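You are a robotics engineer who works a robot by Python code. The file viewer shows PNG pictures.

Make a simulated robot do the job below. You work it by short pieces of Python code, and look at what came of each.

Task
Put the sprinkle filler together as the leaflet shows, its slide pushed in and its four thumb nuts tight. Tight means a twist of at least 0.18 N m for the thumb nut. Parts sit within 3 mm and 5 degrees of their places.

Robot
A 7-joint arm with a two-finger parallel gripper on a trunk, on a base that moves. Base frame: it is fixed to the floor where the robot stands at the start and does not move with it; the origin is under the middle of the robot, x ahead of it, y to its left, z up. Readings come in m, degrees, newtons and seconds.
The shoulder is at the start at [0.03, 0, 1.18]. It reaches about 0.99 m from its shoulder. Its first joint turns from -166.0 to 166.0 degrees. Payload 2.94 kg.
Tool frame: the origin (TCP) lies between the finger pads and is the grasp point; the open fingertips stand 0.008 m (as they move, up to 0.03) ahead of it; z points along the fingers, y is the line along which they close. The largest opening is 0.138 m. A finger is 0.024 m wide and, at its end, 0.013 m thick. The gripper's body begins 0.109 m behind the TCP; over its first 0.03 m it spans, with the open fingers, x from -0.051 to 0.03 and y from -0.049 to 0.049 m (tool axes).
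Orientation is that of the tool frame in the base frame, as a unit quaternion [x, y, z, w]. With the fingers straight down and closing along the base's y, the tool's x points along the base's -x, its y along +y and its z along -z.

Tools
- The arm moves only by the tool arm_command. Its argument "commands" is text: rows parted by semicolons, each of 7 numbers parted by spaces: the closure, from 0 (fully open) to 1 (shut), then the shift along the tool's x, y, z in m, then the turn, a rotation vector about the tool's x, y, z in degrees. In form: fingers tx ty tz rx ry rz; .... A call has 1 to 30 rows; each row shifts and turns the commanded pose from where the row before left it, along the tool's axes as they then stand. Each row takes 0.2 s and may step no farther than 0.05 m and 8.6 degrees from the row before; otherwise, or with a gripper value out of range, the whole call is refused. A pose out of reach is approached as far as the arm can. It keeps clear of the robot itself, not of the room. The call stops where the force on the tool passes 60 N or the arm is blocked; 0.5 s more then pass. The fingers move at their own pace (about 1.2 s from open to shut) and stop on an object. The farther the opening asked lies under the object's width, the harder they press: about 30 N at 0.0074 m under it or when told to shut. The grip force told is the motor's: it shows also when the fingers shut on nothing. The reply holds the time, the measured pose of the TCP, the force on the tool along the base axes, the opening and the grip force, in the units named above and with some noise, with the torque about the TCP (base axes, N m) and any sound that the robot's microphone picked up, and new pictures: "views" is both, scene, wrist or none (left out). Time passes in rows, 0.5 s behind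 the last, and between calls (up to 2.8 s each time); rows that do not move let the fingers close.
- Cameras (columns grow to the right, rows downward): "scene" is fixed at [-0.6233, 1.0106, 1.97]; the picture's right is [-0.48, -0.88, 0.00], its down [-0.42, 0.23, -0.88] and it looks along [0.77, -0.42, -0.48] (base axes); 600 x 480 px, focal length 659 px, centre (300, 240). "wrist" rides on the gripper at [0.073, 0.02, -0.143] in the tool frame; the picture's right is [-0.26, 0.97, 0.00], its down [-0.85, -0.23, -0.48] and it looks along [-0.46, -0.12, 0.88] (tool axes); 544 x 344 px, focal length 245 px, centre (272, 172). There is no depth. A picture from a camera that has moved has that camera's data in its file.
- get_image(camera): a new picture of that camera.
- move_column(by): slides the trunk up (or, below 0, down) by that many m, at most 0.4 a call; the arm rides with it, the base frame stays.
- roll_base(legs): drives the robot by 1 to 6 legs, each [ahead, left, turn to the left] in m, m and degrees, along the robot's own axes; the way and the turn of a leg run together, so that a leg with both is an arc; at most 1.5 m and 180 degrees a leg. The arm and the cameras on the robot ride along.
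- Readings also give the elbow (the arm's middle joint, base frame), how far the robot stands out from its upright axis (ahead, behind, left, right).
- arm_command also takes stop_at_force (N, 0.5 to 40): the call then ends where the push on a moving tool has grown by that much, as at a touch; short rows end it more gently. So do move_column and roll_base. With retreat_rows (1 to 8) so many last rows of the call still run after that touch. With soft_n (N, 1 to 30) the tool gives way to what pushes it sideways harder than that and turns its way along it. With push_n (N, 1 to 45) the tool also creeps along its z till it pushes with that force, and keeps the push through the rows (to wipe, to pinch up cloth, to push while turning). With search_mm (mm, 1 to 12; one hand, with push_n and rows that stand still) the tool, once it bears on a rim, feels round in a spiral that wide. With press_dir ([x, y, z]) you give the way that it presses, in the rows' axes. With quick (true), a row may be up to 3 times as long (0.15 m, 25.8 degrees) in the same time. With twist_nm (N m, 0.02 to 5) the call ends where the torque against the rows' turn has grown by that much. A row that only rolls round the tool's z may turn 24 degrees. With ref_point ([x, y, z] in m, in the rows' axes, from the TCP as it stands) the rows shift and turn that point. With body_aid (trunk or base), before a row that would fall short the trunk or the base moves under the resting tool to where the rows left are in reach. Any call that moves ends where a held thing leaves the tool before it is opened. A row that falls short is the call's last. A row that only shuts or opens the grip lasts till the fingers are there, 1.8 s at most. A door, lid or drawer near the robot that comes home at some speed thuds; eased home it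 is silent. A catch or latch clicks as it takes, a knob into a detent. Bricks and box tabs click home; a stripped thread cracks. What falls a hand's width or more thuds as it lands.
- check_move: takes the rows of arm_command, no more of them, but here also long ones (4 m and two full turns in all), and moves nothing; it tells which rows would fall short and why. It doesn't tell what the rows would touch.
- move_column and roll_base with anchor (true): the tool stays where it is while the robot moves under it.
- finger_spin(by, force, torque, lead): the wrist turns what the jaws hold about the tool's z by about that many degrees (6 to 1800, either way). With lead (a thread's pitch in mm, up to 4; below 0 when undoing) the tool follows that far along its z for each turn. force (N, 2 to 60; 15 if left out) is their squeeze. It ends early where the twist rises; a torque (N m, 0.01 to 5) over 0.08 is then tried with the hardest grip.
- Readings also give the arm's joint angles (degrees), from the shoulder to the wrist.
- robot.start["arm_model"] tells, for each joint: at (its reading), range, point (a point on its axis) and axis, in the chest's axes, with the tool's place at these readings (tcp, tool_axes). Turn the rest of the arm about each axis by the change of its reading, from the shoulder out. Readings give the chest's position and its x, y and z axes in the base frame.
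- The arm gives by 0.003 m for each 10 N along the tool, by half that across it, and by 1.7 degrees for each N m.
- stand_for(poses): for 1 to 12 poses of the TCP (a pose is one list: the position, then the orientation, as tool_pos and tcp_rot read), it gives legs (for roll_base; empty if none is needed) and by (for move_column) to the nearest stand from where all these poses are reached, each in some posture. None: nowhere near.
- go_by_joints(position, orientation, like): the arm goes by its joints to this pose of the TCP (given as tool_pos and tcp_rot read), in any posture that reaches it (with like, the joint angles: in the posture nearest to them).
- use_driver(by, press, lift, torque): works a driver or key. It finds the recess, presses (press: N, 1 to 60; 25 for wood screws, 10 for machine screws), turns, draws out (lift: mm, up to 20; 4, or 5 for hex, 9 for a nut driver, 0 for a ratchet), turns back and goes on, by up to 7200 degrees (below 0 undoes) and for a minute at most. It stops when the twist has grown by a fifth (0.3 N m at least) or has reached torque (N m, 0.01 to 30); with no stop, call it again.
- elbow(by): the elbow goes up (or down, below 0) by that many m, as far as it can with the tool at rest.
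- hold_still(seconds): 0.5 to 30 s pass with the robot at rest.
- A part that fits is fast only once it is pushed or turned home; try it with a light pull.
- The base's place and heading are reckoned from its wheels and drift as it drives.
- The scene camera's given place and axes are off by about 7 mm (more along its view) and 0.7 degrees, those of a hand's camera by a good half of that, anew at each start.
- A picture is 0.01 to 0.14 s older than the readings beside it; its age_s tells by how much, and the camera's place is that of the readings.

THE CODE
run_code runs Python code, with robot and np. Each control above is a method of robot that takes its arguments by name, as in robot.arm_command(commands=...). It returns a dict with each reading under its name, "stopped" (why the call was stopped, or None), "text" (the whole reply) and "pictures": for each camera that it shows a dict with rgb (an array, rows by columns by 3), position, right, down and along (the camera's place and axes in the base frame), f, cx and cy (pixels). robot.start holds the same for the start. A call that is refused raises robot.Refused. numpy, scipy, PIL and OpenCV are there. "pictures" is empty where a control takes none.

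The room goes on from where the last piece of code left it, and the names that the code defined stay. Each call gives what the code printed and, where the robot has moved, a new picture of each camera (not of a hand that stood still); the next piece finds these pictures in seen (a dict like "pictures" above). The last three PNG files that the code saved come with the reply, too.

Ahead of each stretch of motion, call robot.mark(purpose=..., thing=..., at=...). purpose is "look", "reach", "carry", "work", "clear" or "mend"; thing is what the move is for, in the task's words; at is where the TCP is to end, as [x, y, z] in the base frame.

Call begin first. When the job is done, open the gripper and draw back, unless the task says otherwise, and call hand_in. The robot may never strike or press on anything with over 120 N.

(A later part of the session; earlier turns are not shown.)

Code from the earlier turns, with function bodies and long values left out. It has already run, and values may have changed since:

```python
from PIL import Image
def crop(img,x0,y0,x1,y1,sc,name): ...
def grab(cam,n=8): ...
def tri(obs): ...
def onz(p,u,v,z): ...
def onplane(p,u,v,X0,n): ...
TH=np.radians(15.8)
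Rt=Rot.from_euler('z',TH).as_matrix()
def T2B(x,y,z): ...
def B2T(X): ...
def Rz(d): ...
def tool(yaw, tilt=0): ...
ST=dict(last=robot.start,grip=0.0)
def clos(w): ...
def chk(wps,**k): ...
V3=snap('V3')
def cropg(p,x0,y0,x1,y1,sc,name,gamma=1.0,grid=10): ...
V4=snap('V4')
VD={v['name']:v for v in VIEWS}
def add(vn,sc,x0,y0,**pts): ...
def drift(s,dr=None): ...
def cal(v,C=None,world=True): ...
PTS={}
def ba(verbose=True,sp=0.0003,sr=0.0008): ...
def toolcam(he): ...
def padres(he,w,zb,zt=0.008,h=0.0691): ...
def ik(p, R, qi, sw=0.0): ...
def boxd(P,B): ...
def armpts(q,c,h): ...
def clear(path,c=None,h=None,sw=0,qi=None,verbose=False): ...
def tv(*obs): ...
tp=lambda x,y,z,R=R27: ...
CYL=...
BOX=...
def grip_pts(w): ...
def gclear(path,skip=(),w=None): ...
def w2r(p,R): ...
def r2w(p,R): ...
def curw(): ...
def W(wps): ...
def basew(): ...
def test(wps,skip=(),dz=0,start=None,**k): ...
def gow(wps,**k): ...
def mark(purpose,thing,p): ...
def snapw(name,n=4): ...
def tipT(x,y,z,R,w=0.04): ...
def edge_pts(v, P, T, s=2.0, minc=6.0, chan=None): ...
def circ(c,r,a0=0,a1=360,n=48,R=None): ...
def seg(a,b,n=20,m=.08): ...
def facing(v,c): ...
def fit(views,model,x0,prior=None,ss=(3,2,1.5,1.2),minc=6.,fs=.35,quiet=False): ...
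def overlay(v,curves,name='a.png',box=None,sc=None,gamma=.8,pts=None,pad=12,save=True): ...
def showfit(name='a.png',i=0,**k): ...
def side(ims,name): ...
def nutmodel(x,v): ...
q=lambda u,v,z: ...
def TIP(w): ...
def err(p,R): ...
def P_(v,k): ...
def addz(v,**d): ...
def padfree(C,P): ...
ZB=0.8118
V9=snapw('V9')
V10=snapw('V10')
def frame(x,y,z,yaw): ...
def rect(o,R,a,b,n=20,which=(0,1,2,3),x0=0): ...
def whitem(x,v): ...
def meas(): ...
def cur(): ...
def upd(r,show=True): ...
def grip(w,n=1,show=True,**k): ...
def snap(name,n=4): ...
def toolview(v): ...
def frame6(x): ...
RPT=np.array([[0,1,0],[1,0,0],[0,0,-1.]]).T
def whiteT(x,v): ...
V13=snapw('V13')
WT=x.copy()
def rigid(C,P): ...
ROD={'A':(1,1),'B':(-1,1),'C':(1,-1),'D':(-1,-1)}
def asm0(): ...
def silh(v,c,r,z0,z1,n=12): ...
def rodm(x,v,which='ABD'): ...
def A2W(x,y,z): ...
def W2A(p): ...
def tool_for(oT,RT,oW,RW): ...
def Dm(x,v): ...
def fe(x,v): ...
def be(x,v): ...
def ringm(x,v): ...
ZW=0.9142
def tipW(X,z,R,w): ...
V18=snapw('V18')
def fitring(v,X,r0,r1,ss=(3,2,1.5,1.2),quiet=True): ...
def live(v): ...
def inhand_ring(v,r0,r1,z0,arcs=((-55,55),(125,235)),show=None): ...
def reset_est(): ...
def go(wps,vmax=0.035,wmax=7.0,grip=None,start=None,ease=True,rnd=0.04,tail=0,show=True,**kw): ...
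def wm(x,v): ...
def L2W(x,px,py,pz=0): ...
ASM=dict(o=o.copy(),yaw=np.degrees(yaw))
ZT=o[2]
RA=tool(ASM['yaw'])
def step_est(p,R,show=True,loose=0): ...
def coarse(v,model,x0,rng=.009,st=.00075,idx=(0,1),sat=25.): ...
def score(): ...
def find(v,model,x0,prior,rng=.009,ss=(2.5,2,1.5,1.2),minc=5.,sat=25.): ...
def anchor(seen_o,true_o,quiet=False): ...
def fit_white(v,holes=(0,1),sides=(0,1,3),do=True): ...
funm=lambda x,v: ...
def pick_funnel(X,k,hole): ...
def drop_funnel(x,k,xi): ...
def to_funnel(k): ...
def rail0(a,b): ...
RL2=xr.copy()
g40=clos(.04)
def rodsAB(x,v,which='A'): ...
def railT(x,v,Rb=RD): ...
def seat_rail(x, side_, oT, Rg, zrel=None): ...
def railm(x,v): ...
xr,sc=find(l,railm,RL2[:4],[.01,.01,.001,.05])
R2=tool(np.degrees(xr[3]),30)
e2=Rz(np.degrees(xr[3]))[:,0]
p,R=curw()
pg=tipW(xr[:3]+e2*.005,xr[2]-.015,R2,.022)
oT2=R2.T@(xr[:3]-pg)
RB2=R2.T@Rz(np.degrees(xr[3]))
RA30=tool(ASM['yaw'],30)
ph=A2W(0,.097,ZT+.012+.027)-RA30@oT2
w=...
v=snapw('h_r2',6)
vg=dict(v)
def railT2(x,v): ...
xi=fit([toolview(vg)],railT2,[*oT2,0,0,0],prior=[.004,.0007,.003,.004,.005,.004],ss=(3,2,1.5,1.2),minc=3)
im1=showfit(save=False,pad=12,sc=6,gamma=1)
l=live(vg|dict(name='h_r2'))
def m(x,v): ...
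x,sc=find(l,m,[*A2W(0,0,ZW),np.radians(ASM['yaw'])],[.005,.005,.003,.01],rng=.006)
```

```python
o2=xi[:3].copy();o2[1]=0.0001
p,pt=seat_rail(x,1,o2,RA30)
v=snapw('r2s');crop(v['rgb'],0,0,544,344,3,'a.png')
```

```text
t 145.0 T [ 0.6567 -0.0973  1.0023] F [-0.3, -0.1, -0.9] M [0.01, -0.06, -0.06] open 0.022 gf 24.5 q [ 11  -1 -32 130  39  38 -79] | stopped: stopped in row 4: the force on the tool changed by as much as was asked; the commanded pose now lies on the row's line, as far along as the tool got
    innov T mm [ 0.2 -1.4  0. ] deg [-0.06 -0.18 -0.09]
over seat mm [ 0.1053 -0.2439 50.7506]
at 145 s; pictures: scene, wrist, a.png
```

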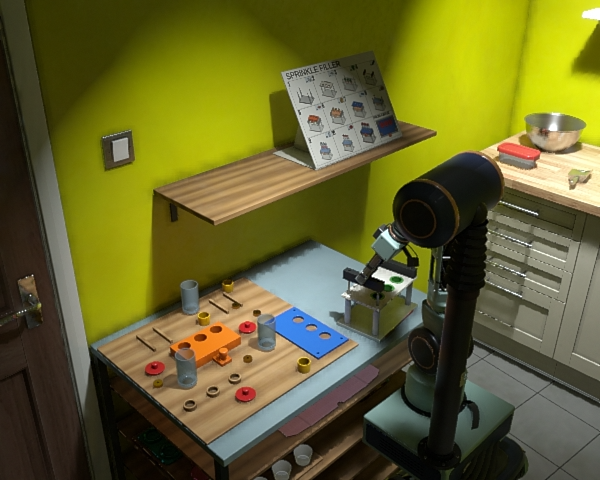

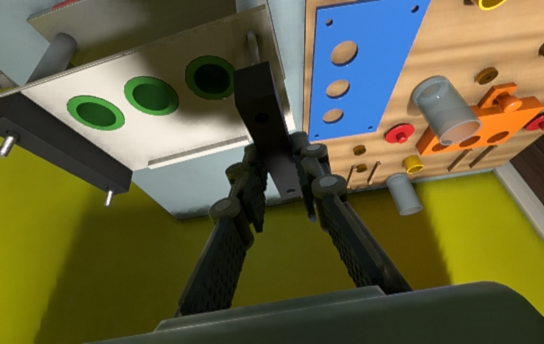

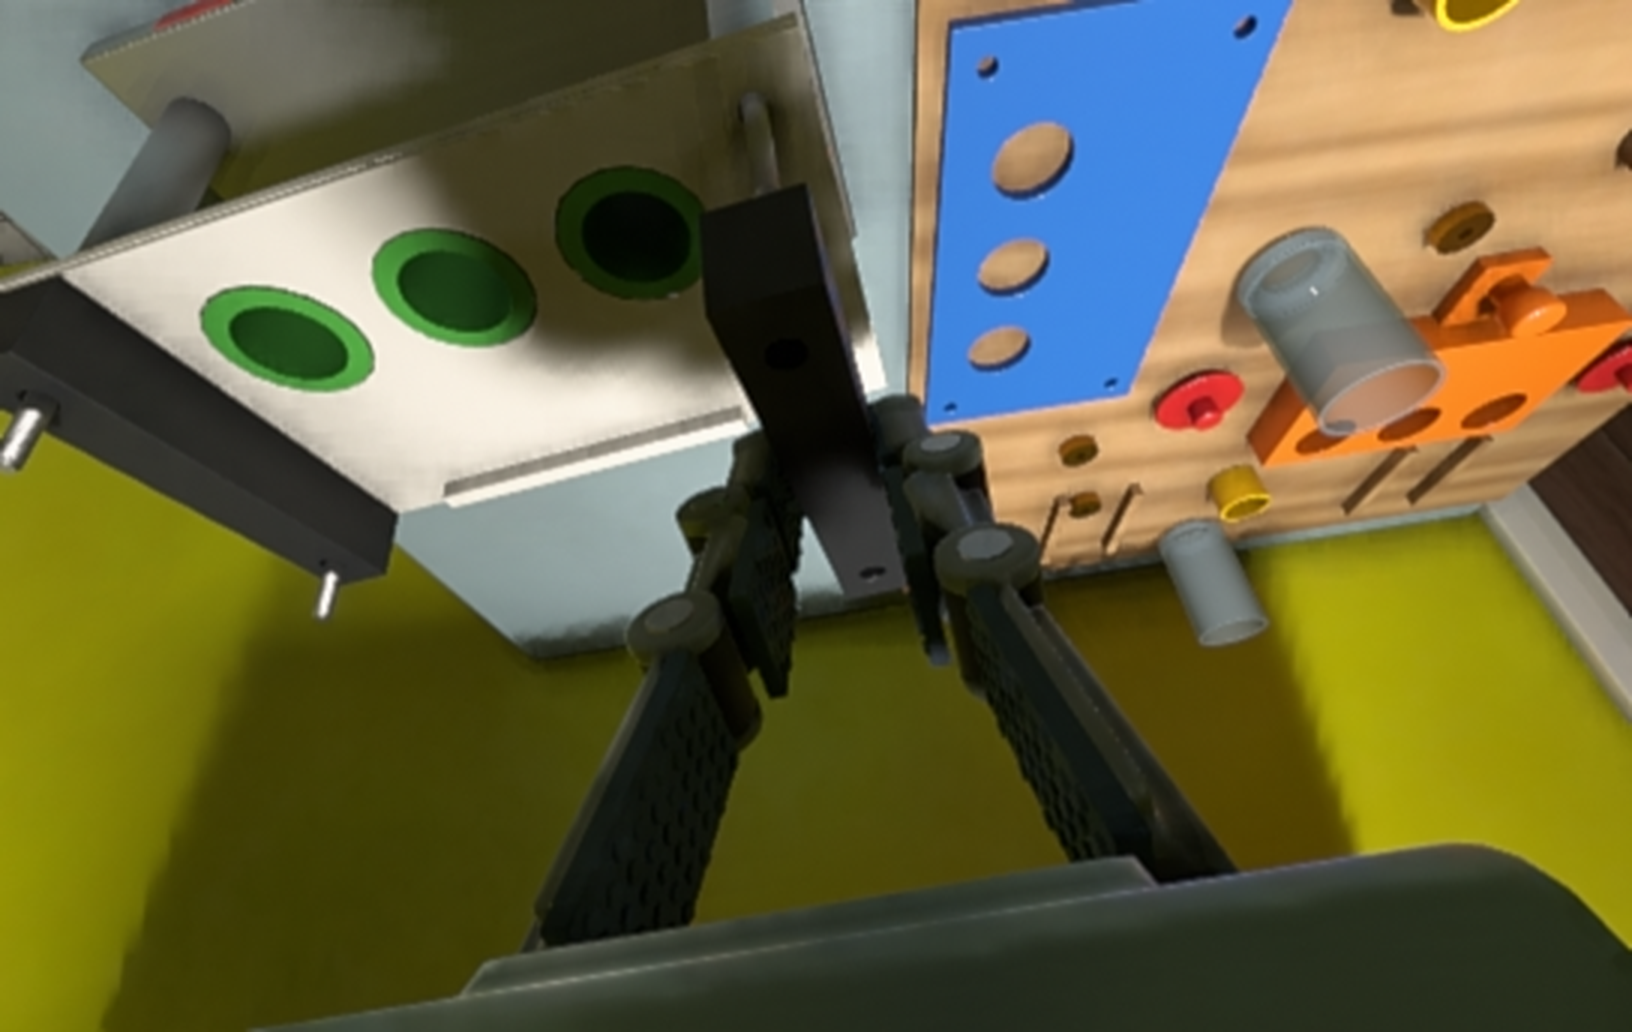

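```python
v=snapw('r2s',10);vg=dict(v);vg['rgb']=(255*(v['rgb']/255.)**.55).astype(np.uint8);l=live(vg)
x2,sc=find(l,m,x,[.005,.005,.003,.01],rng=.003);print(sc,W2A(x2[:3]),np.degrees(x2[3])-ASM['yaw'])
def railT3(x,v):
    o,R=frame6(x);R=R@RB2;P=lambda a,b,c=0:o+R@np.array([a,b,c])
    return [circ(P(s*.048,0),x[6],n=32,R=R) for s in(-1,1)]+[seg(P(x[7],-.011),P(x[7],.005),12),seg(P(-x[7],-.011,-x[8]),P(-x[7],.011,-x[8]),14),seg(P(-x[7],-.011,0),P(-x[7],.011,0),14),
       seg(P(-.06,-x[9]),P(-.03,-x[9]),14),seg(P(.02,-x[9]),P(.06,-x[9]),10),seg(P(-x[7],-x[9],-.027),P(-x[7],-x[9]),8),seg(P(-.0623,x[9],-.027),P(-.02,x[9],-.027),10)]
xj=fit([toolview(vg)],railT3,[*xi[:6],.0041,.0623,.027,.011],prior=[.004,.0007,.003,.004,.02,.004,.001,.0005,.001,.001],ss=(2,1.5,1.2),minc=2);print('in hand',score(),(xj[:3]-oT2)*1e3,np.degrees(xj[3:6]),xj[6:]);im1=showfit(save=False,pad=30,sc=6,gamma=1)
p,R=curw();o,Q=frame6(xj);Q=R@Q@RB2;o=p+R@o;oL,RL_=frame(*x2[:4])
for s in(-1,1): print('hole bottom in plate frame',RL_.T@(o+Q@[s*.048,0,-xj[8]]-oL))
S=grab('scene',16);S['name']='S';cS2=cal(S)
Image.fromarray(im1).save('a.png');cropg(S,330,255,410,325,16,'b.png',.7)
```

```text
0.68 [-0.0014  0.0016  0.9154] 0.12176070320325749
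fit n=137/146 med 0.11 px in hand 0.821917808219178 [-0.2277 -0.1007 -2.8856] [ 0.075   0.5654 -0.1494] [0.004  0.0622 0.0271 0.0103]
hole bottom in plate frame [-0.0469  0.0955  0.0531]
hole bottom in plate frame [0.0491 0.0954 0.0522]
at 145 s; pictures: a.png, b.png
```

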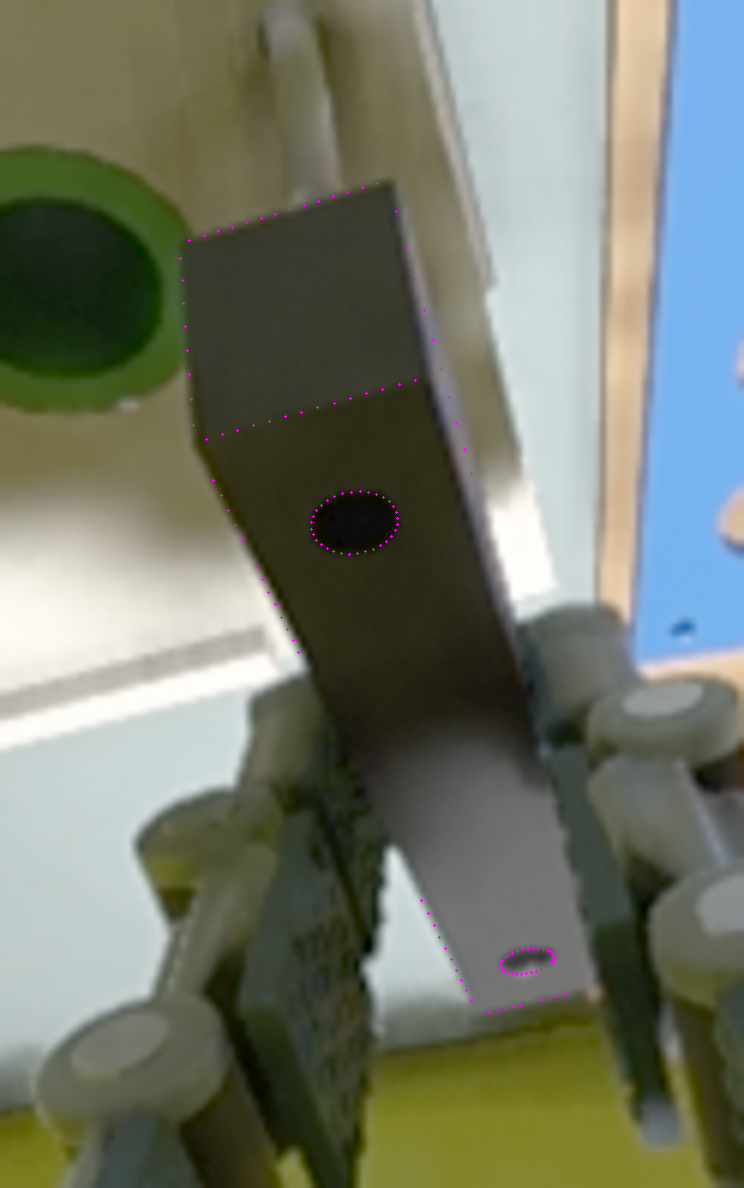

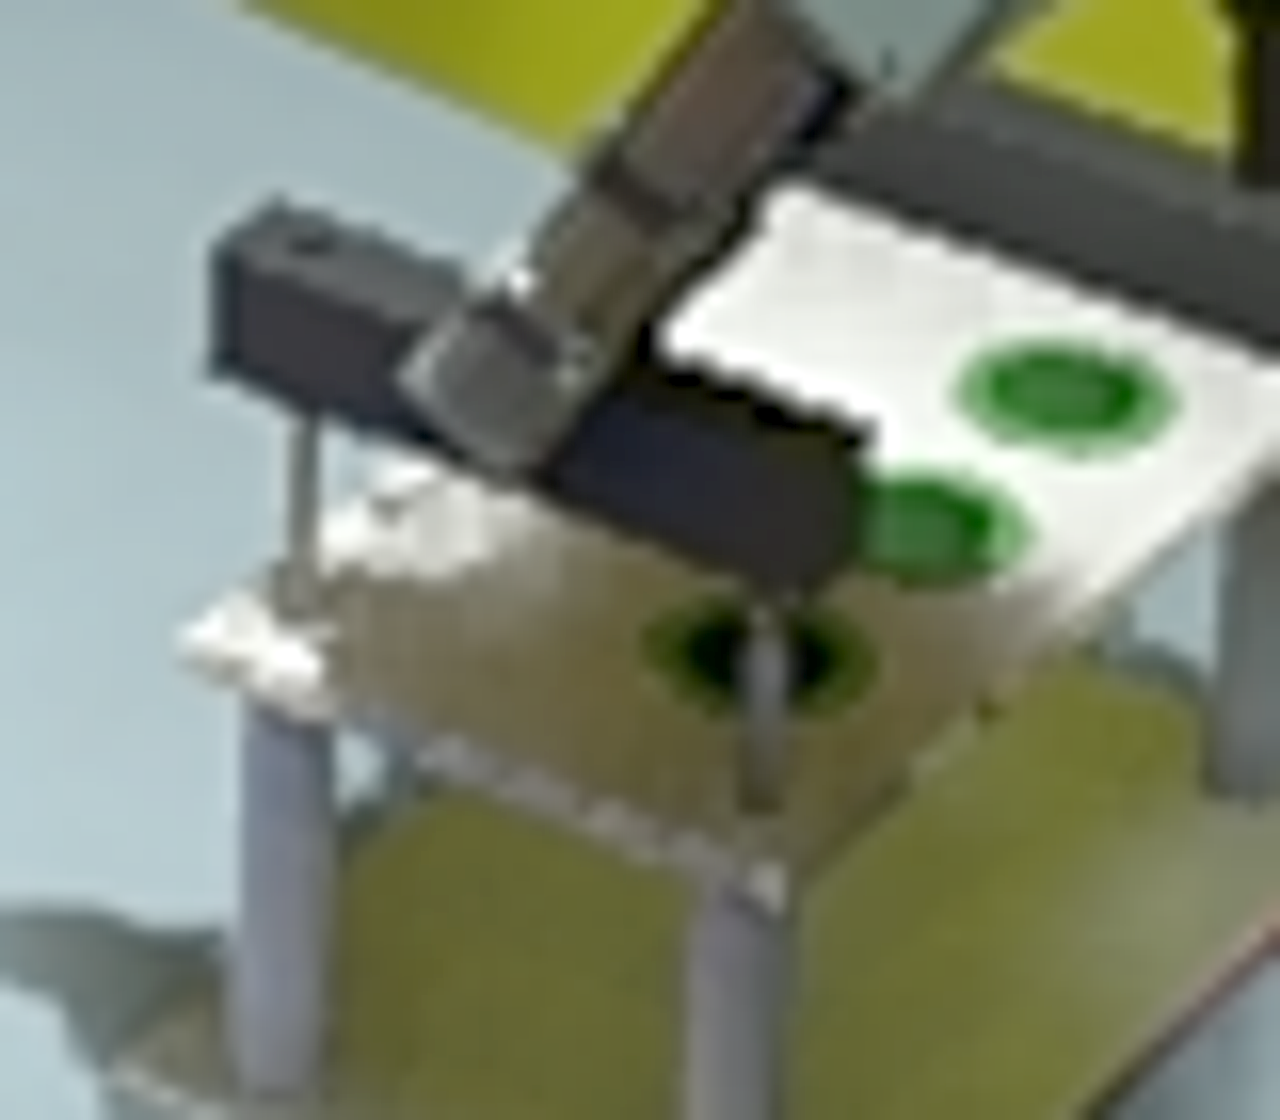

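```python
p,R=curw();p1=p+RL_@np.array([-.0008,.0012,0]);zs=p[2]-.0526
r=gow([(p1+[0,0,-.0005],R),(np.r_[p1[:2],zs-.002],R)],vmax=.005,ease=False,rnd=.0005,stop_at_force=4)
p,R=curw();print('over seat mm',(p[2]-zs)*1e3)
v=snapw('r2s2');crop(v['rgb'],0,0,544,344,3,'a.png')
```

```text
t 146.6 T [ 0.6564 -0.0949  0.9875] F [0.5, 0.4, -0.7] M [-0.01, 0.02, -0.01] open 0.022 gf 24.3 q [ 11   1 -32 131  42  36 -84] | stopped: stopped in row 6: the force on the tool changed by as much as was asked; the commanded pose now lies on the row's line, as far along as the tool got
    innov T mm [-1.1 -0.2  0. ] deg [-0.06 -0.07  0.11]
over seat mm 36.47387057005669
at 147 s; pictures: scene, wrist, a.png
```

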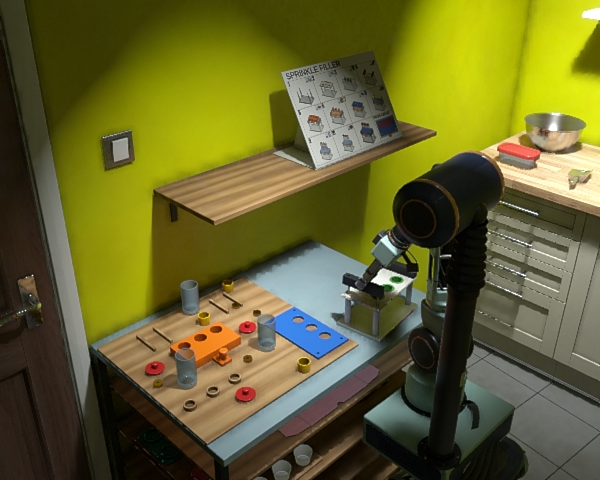

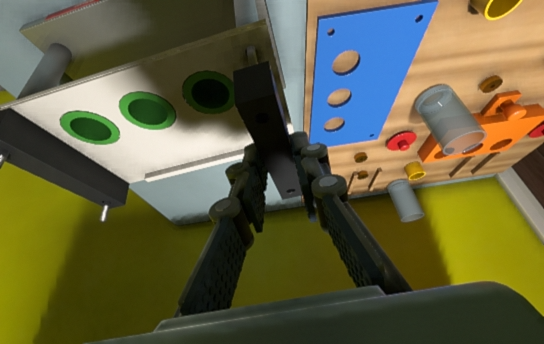

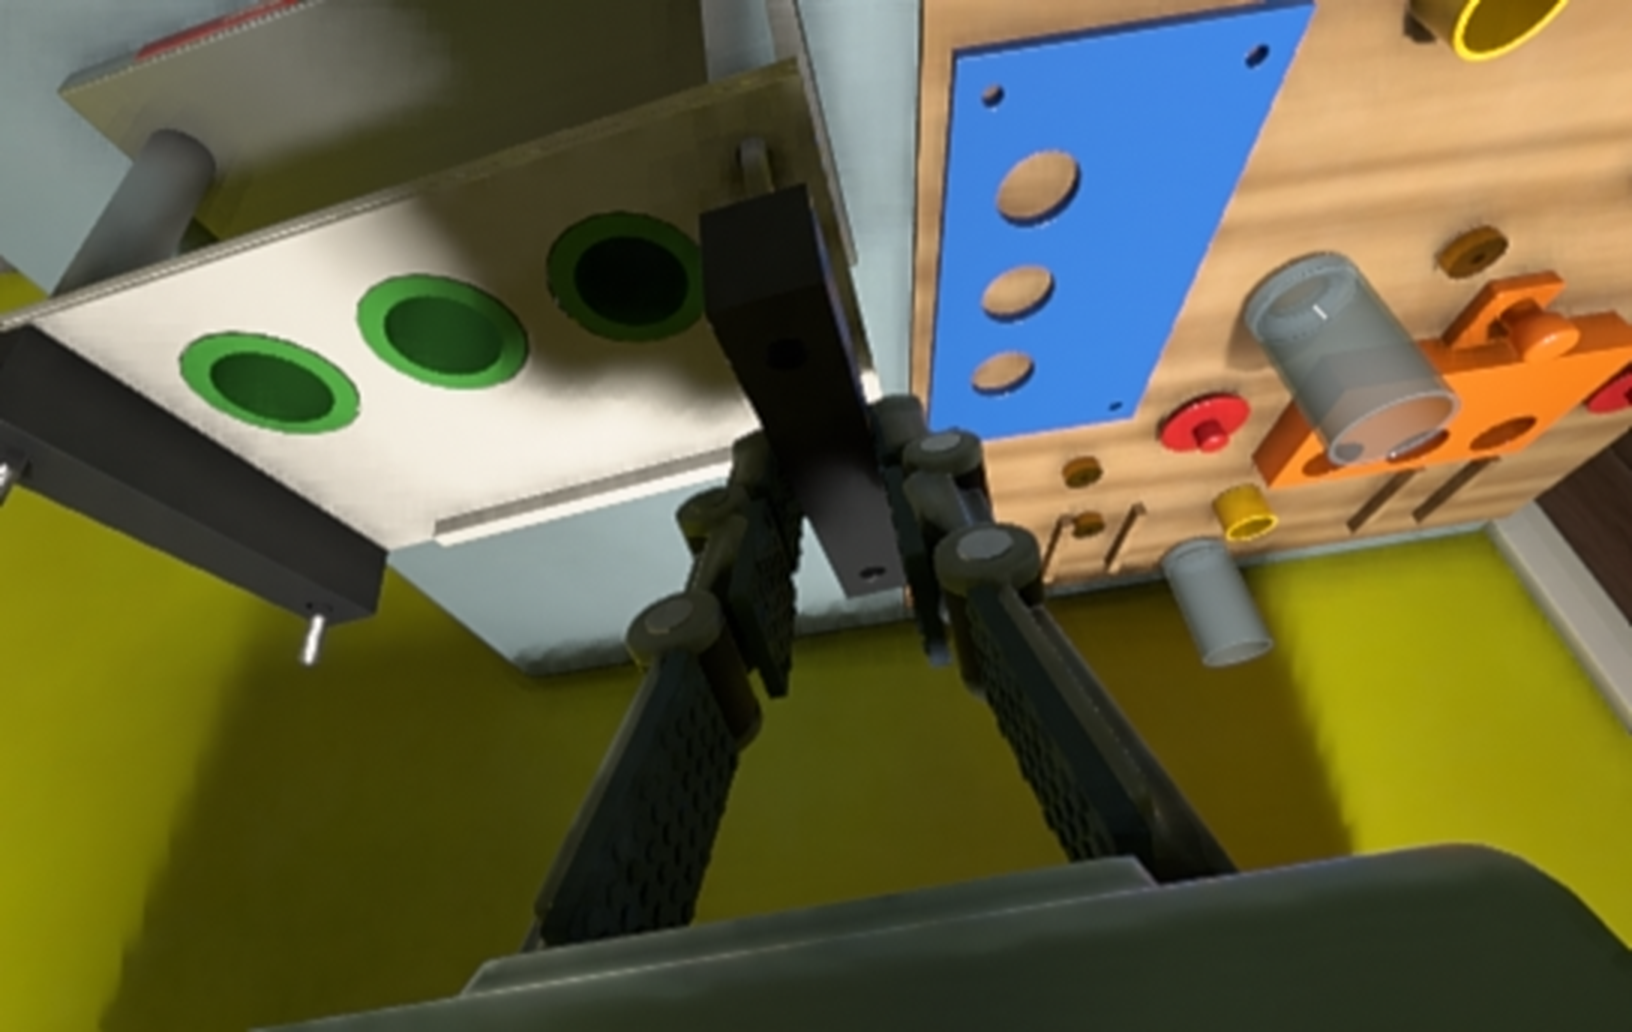

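```python
def rail_offset(name):
    v=snapw(name,10);vg=dict(v);vg['rgb']=(255*(v['rgb']/255.)**.55).astype(np.uint8);l=live(vg)
    def m2(x,v):
        L=m(x,v);return L[:7]+L[10:13]+L[-1:]
    x3,sc=find(l,m2,x2,[.005,.005,.003,.01],rng=.003);print(sc,W2A(x3[:3]),np.degrees(x3[3])-ASM['yaw']);im2=showfit(save=False,sc=4,gamma=1)
    xk=fit([toolview(vg)],railT3,xj,prior=[.004,.0007,.003,.004,.02,.004,.0003,.0001,.0003,.0003],ss=(2,1.5,1.2),minc=2);print('in hand',score(),(xk[:3]-oT2)*1e3,np.degrees(xk[3:6]))
    p,R=curw();o,Q=frame6(xk);Q=R@Q@RB2;o=p+R@o;oL,RL_=frame(*x3[:4])
    for s in(-1,1): print('hole bottom in plate frame',RL_.T@(o+Q@[s*.048,0,-.027]-oL))
    Image.fromarray(im2).save('a.png');return l,x3
l,x3=rail_offset('r2s3')
overlay(l,[circ(L2W(x3,-.0477,.0967,z),.003,n=16) for z in(0,.025)],'b.png',box=(230,30,290,90),sc=14,gamma=1)
```

```text
0.7326732673267327 [-0.001   0.0005  0.915 ] 0.08764663662390859
fit n=139/146 med 0.18 px in hand 0.8424657534246576 [-0.0389 -0.0904 -2.8951] [ 0.0724  0.8691 -0.0977]
hole bottom in plate frame [-0.0487  0.0978  0.0377]
hole bottom in plate frame [0.0473 0.0977 0.0363]
at 147 s; pictures: a.png, b.png
```

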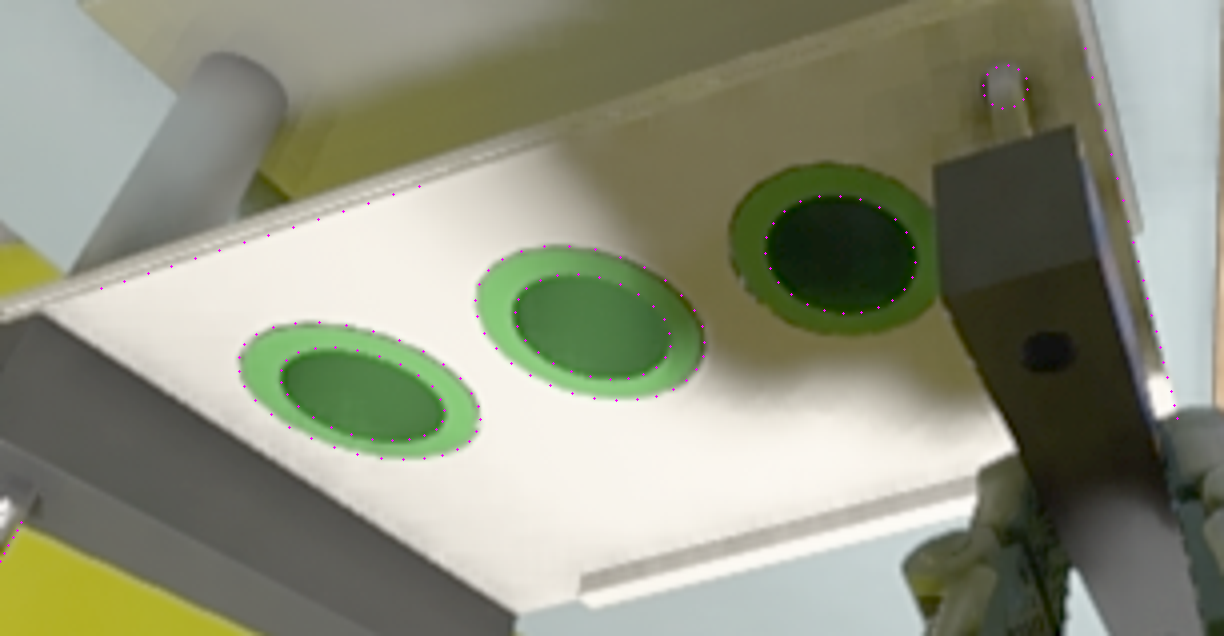

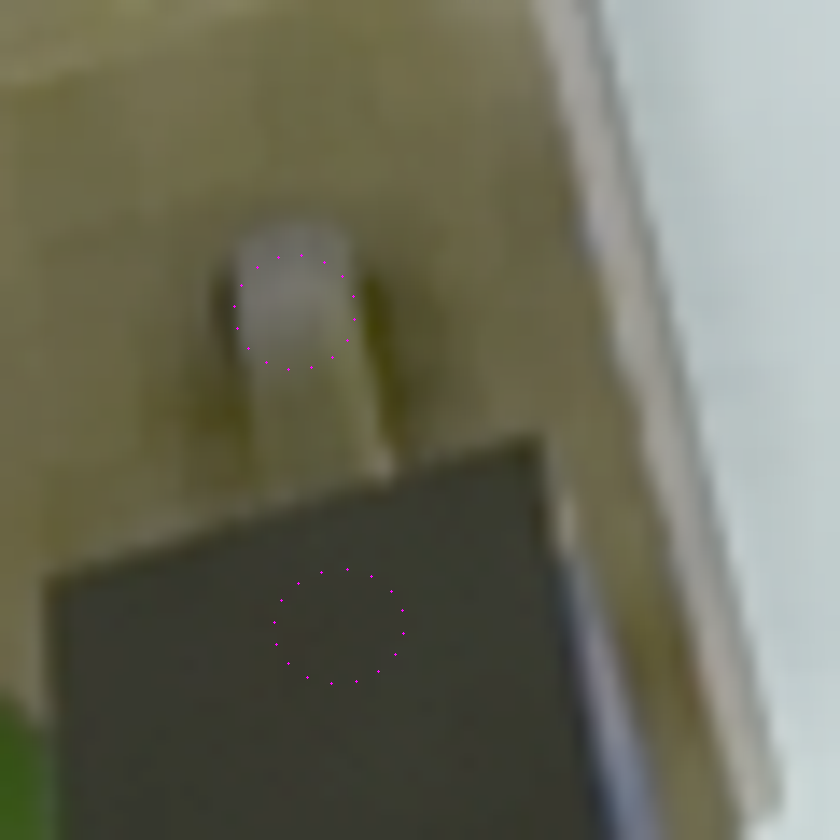

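```python
p,R=curw();p1=p+RL_@np.array([.0007,-.0007,0]);zs=p[2]-.037
r=gow([(p1+[0,0,-.0005],R),(np.r_[p1[:2],zs-.002],R)],vmax=.005,ease=False,rnd=.0005,stop_at_force=4)
p,R=curw();print('over seat mm',(p[2]-zs)*1e3)
l,x3=rail_offset('r2s4')
```

```text
t 147.9 T [ 0.656  -0.0956  0.9778] F [-2.2, -1.2, -0.5] M [-0.06, 0.1, 0.04] open 0.022 gf 23.5 q [ 11   2 -32 132  45  35 -86] | stopped: stopped in row 4: the force on the tool changed by as much as was asked; the commanded pose now lies on the row's line, as far along as the tool got
    innov T mm [-1.   0.7  0. ] deg [-0.13  0.11  0.  ]
over seat mm 28.358671007756463
0.7029702970297029 [-0.0002  0.0007  0.9156] 0.10706163439487071
fit n=136/146 med 0.19 px in hand 0.8082191780821918 [-0.1596 -0.5395 -2.5269] [-0.0338  0.8449 -0.2204]
hole bottom in plate frame [-0.0487  0.0965  0.0282]
hole bottom in plate frame [0.0473 0.0967 0.0268]
at 148 s; pictures: scene, wrist, a.png
```

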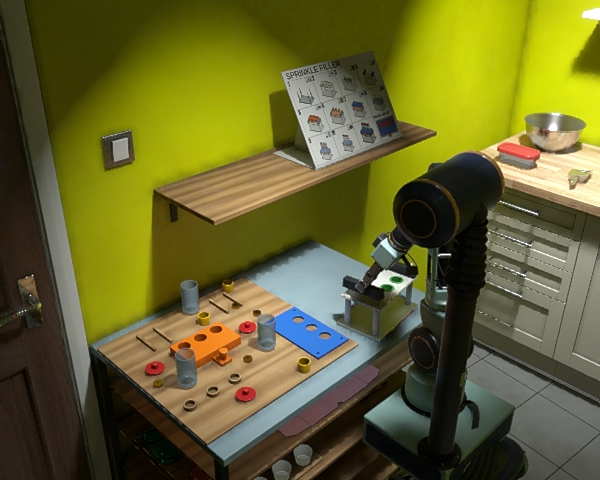

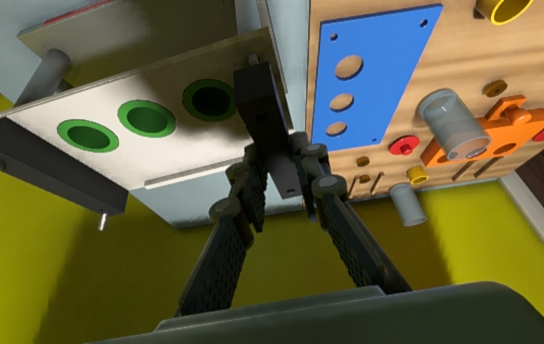

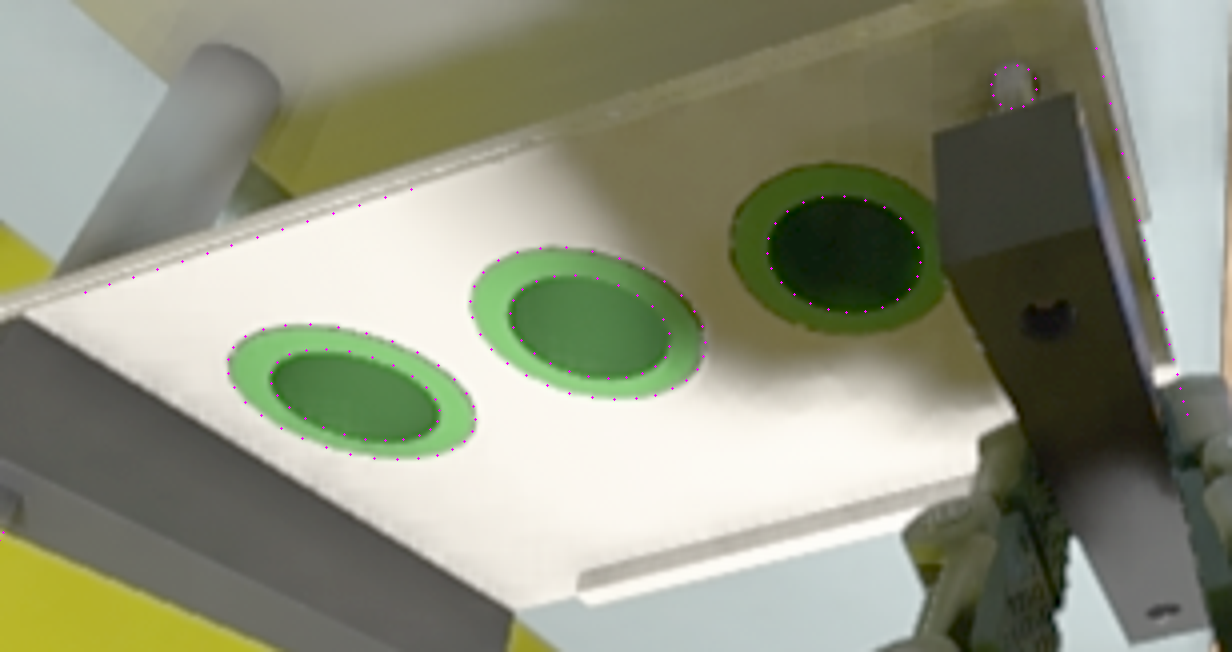

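```python
p,R=curw();p1=p+RL_@np.array([-.0014,0,0]);zs=p[2]-.0275
r=gow([(p1+[0,0,-.001],R),(np.r_[p1[:2],zs-.003],R)],vmax=.005,ease=False,rnd=.0005,stop_at_force=5)
p,R=curw();print('over seat mm',(p[2]-zs)*1e3)
v=snapw('r2s5');crop(v['rgb'],0,0,544,344,3,'a.png')
```

```text
t 149.9 T [ 0.6557 -0.0973  0.9535] F [-0.5, -0.5, -0.3] M [0.04, -0.04, 0.04] open 0.022 gf 24.1 q [ 13   6 -31 133  53  33 -95] | stopped: stopped in row 7: the force on the tool changed by as much as was asked; the commanded pose now lies on the row's line, as far along as the tool got
    innov T mm [ 0.4 -1.2  0. ] deg [ 0.08 -0.18  0.02]
over seat mm 2.8382236750194023
at 150 s; pictures: scene, wrist, a.png
```

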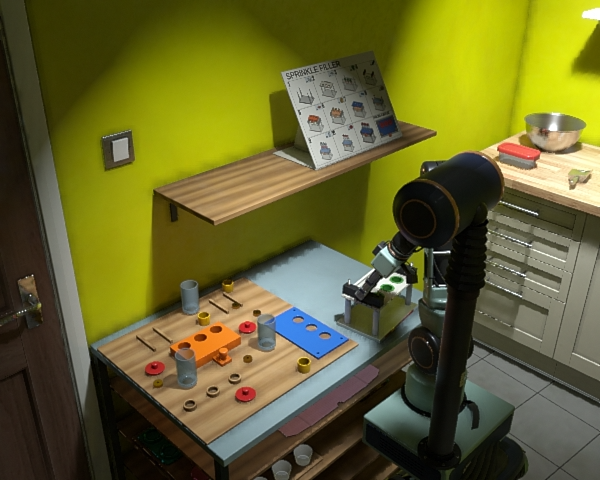

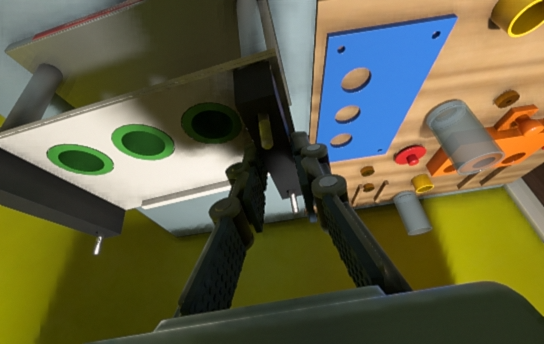

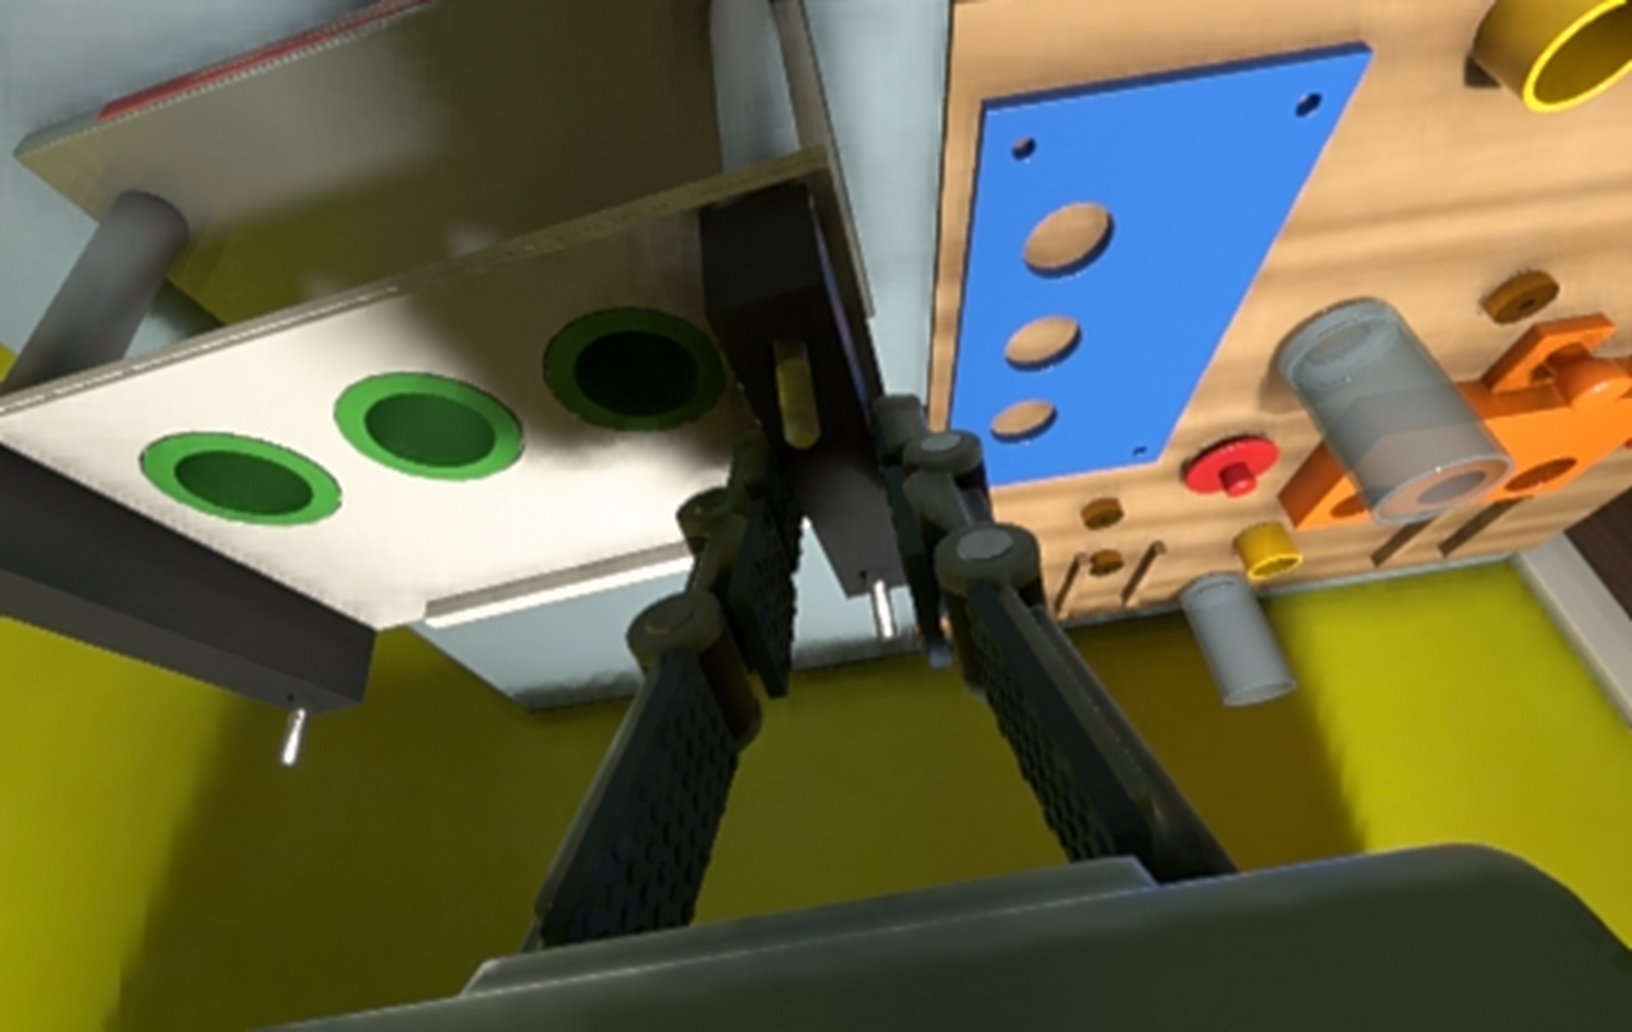

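```python
def slidem(x,v,sides=(0,1,2,3)):
    o,R=frame(*x[:4]);return rect(o,R,x[4],x[5],20,which=sides)+[circ(o+R@[x[6],k*.055,0],x[7],n=24) for k in(-1,0,1)]
x0=[*np.mean([PTS['oc%d'%i] for i in(1,2,3,4)],0),TH,.1,.168,.025,.0175]
SL=fit([cal(V4),cal(V3),cal(V10)],slidem,x0,ss=(2.5,2,1.5,1.2));print(B2T(SL[:3]),np.degrees(SL[3])-15.8,SL[4:])
def inS(X): o,R=frame(*SL[:4]);return R.T@(X-o)
def tw(*obs): return tri([(cal(VD[n]),x0+u/sc,y0+v/sc) for n,sc,x0,y0,u,v in obs])
X,e=tw(('V9',3,0,0,1025,310),('V4',3,0,0,881,461),('V3',3,0,0,1020,499),('V18',3,0,0,784,624));print('knob top',inS(X),e)
X,e=tw(('V9',3,0,0,899,135),('V4',3,0,0,847,416),('V3',3,0,0,1042,458),('V18',3,0,0,833,541));print('tab front left top',inS(X),e)
xk=fit([cal(V9),cal(V4),cal(V18)],lambda x,v:[circ(x[:3],x[3],facing(v,x[:3])+90,facing(v,x[:3])+270,20)],[*tw(('V9',3,0,0,1025,310),('V4',3,0,0,881,461),('V3',3,0,0,1020,499),('V18',3,0,0,784,624))[0],.01]);print(inS(xk[:3]),xk[3])
# ridge: from the picture of the plate in the hand
tvw=toolview(V13);oT_,RT_=frame6(WT);RT_=RT_@RPT
ll=live(VD['r1s']);xw,_=fit_white(VD['r1s'],holes=[-1,0,1],sides=(0,));o_,R_=frame(*xw[:4])
print('ridge foot',R_.T@(onz(ll,1440/3,459/3,o_[2])-o_),R_.T@(onz(ll,1100/3,541/3,o_[2])-o_))
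for h_ in(.005,.006,.008): print(h_,[np.round(RT_.T@(onplane(tvw,u/3,v/3,oT_+RT_[:,2]*h_,RT_[:,2])-oT_),4) for u,v in((1041,153),(1081,144))])
cropg(V9,290,0,400,130,9,'a.png',.6)
```

```text
fit n=447/456 med 0.14 px [0.9007 0.2853 0.839 ] -0.17425085993716216 [0.0999 0.1698 0.0238 0.0176]
knob top [-0.0788 -0.0003  0.0099] [0.0006, 0.0008, 0.0013, 0.0011]
tab front left top [-0.0911  0.0189 -0.0165] [0.0023, 0.0006, 0.0031, 0.0015]
fit n=60/60 med 0.23 px [-0.0784 -0.0004  0.0119] 0.011328289094583818
white fit score 0.82 [-0.0003  0.0004  0.9156] yaw 0.13
ridge foot [0.0527 0.0615 0.    ] [ 0.0546 -0.0312  0.    ]
0.005 [array([0.0518, 0.0596, 0.005 ]), array([0.0586, 0.0592, 0.005 ])]
0.006 [array([0.0515, 0.0597, 0.006 ]), array([0.0583, 0.0593, 0.006 ])]
0.008 [array([0.051 , 0.0599, 0.008 ]), array([0.0577, 0.0595, 0.008 ])]
at 150 s; pictures: a.png
```

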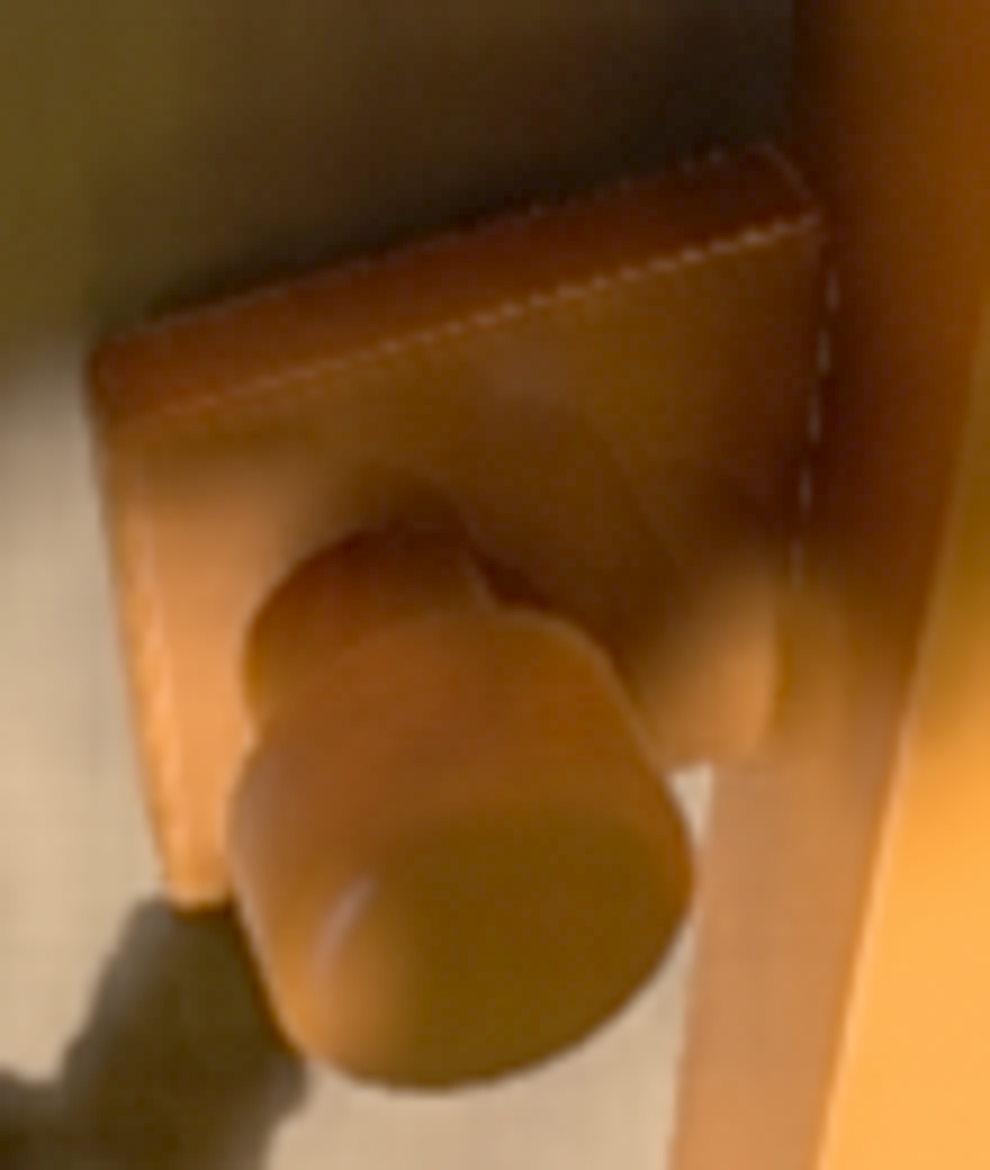

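```python
p,R=curw()
gow([(p+RL_@np.array([0,.0008,-.001]),R)],ease=False)
mark('clear','black rail 2',p+[0,0,.07]);grip(.04)
p,R=curw()
CYL['knob']=(*B2T(xk[:3])[:2],.0115,.851)
oS,RS_=frame(*SL[:4]);Rs=tool(np.degrees(SL[3])-90);g114=clos(.112)
pg=tipW(oS+RS_@[0,.025,0],ZB+.012,Rs,.1)
BOX['slide']=(.8508,.9507,.2005,.370,.839);BOX['tab']=(.809,.851,.267,.304,.822)
w=[(p+[0,0,.075],R,g40),(T2B(.72,.13,1.01),tool(ASM['yaw']-50,12),clos(.07)),(T2B(.83,.312,.965),Rs,g114),(pg+[0,0,.055],Rs,g114),(pg+[0,0,.032],Rs,g114)]
o_=test(w+[(pg,Rs,g114)],rnd=.04);print(np.round(o_[:,0],3))
```

```text
t 150.4 T [ 0.6558 -0.0951  0.9531] F [0.4, -1.2, 1.8] M [-0.03, -0.04, 0.01] open 0.022 gf 24.2 q [ 12   5 -31 134  53  33 -95] | stopped: None
    innov T mm [ 0.3 -0.8  0.7] deg [-0.01 -0.35 -0.1 ]
t 151.1 T [ 0.6563 -0.0937  0.9524] F [-0.37, -0.35, 0.76] M [0.01, -0.03, 0.01] open 0.0399 gf 0.1 q [ 13   6 -31 134  54  33 -95] | stopped: None
24 rows; min shelf 0.009 wall 0.194  ikerr 0.0000  q4min 55 q6 33..71
near: [((0.0049, 23), 'knob'), ((0.0051, 23), 'tab'), ((0.006, 23), 'slide'), ((0.0153, 23), 'board'), ((0.0237, 0), 'B')]
[0.248 0.238 0.23  0.223 0.209 0.191 0.174 0.157 0.142 0.125 0.107 0.091 0.072 0.056 0.042 0.032 0.029 0.031 0.02  0.01  0.009 0.019 0.032 0.037]
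at 151 s; pictures: scene, wrist
```

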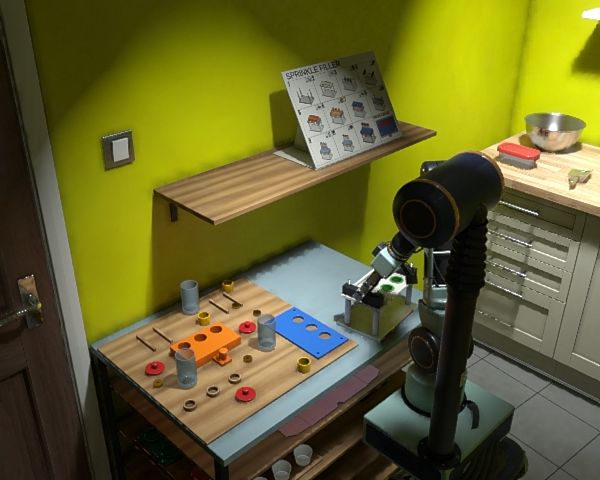

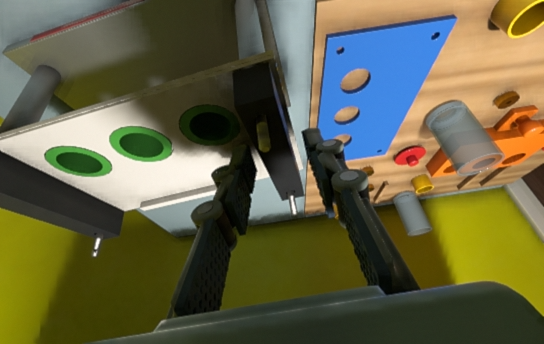

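```python
w=[(p+[0,0,.075],R,g40),(T2B(.72,.13,1.01),tool(ASM['yaw']-50,12),clos(.07)),(T2B(.79,.315,.955),Rs,clos(.09)),(T2B(.845,.335,.89),Rs,g114),(pg+[0,0,.026]+Rt@[-.02,.012,0],Rs,g114),(pg+[0,0,.022],Rs,g114)]
o_=test(w+[(pg,Rs,g114)],rnd=.03,vmax=.02);print(np.round(o_[:,0],3)[-16:])
wl=[(pg+[0,0,.028],Rs),(pg+Rt@[-.07,-.002,.05],Rs),(pg+Rt@[-.11,-.002,.13],Rs),(pg+Rt@[-.16,-.1,.18],Rs)]
o_=test(wl,start=(pg,Rs),grip=clos(.1),skip=('slide','tab','knob'),rnd=.02,vmax=.02);print(np.round(o_[:,0],3))
```

```text
37 rows; min shelf 0.030 wall 0.194  ikerr 0.0000  q4min 56 q6 32..67
near: [((0.0049, 36), 'knob'), ((0.0051, 36), 'tab'), ((0.006, 36), 'slide'), ((0.0153, 36), 'board'), ((0.0216, 0), 'B')]
[0.064 0.059 0.056 0.055 0.056 0.058 0.051 0.045 0.04  0.039 0.038 0.037 0.036 0.03  0.034 0.037]
18 rows; min shelf 0.018 wall 0.194  ikerr 0.0000  q4min 56 q6 61..67
near: [((0.0196, 0), 'board')]
[0.034 0.028 0.024 0.02  0.018 0.022 0.027 0.034 0.041 0.051 0.045 0.045 0.05  0.056 0.063 0.071 0.077 0.08 ]
at 151 s; pictures: none, as the robot has not moved
```

```python
mark('reach','orange slide',pg);gow(w,rnd=.03)
v=snapw('sl',6);l=live(v)
xs,sc=find(l,lambda x,v:slidem([*x,*SL[4:]],v),SL[:4],[.01,.01,.002,.05]);print(sc,B2T(xs[:3]-SL[:3])*1e3,np.degrees(xs[3]-SL[3]));showfit('a.png',box=(0,0,544,344),sc=3)
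```

```text
t 156.7 T [0.901  0.3129 0.8661] F [-0.4, 0.2, -0.6] M [0.03, -0.01, 0.03] open 0.1121 gf 0.1 q [-22  57  -8  56   7  68 105] | stopped: None
    innov T mm [-0.7 -0.2 -0.8] deg [ 0.05  0.34 -0.12]
0.8618421052631579 [-0.9981 -0.6368  0.3422] 0.009652431273848638
at 157 s; pictures: scene, wrist, a.png
```

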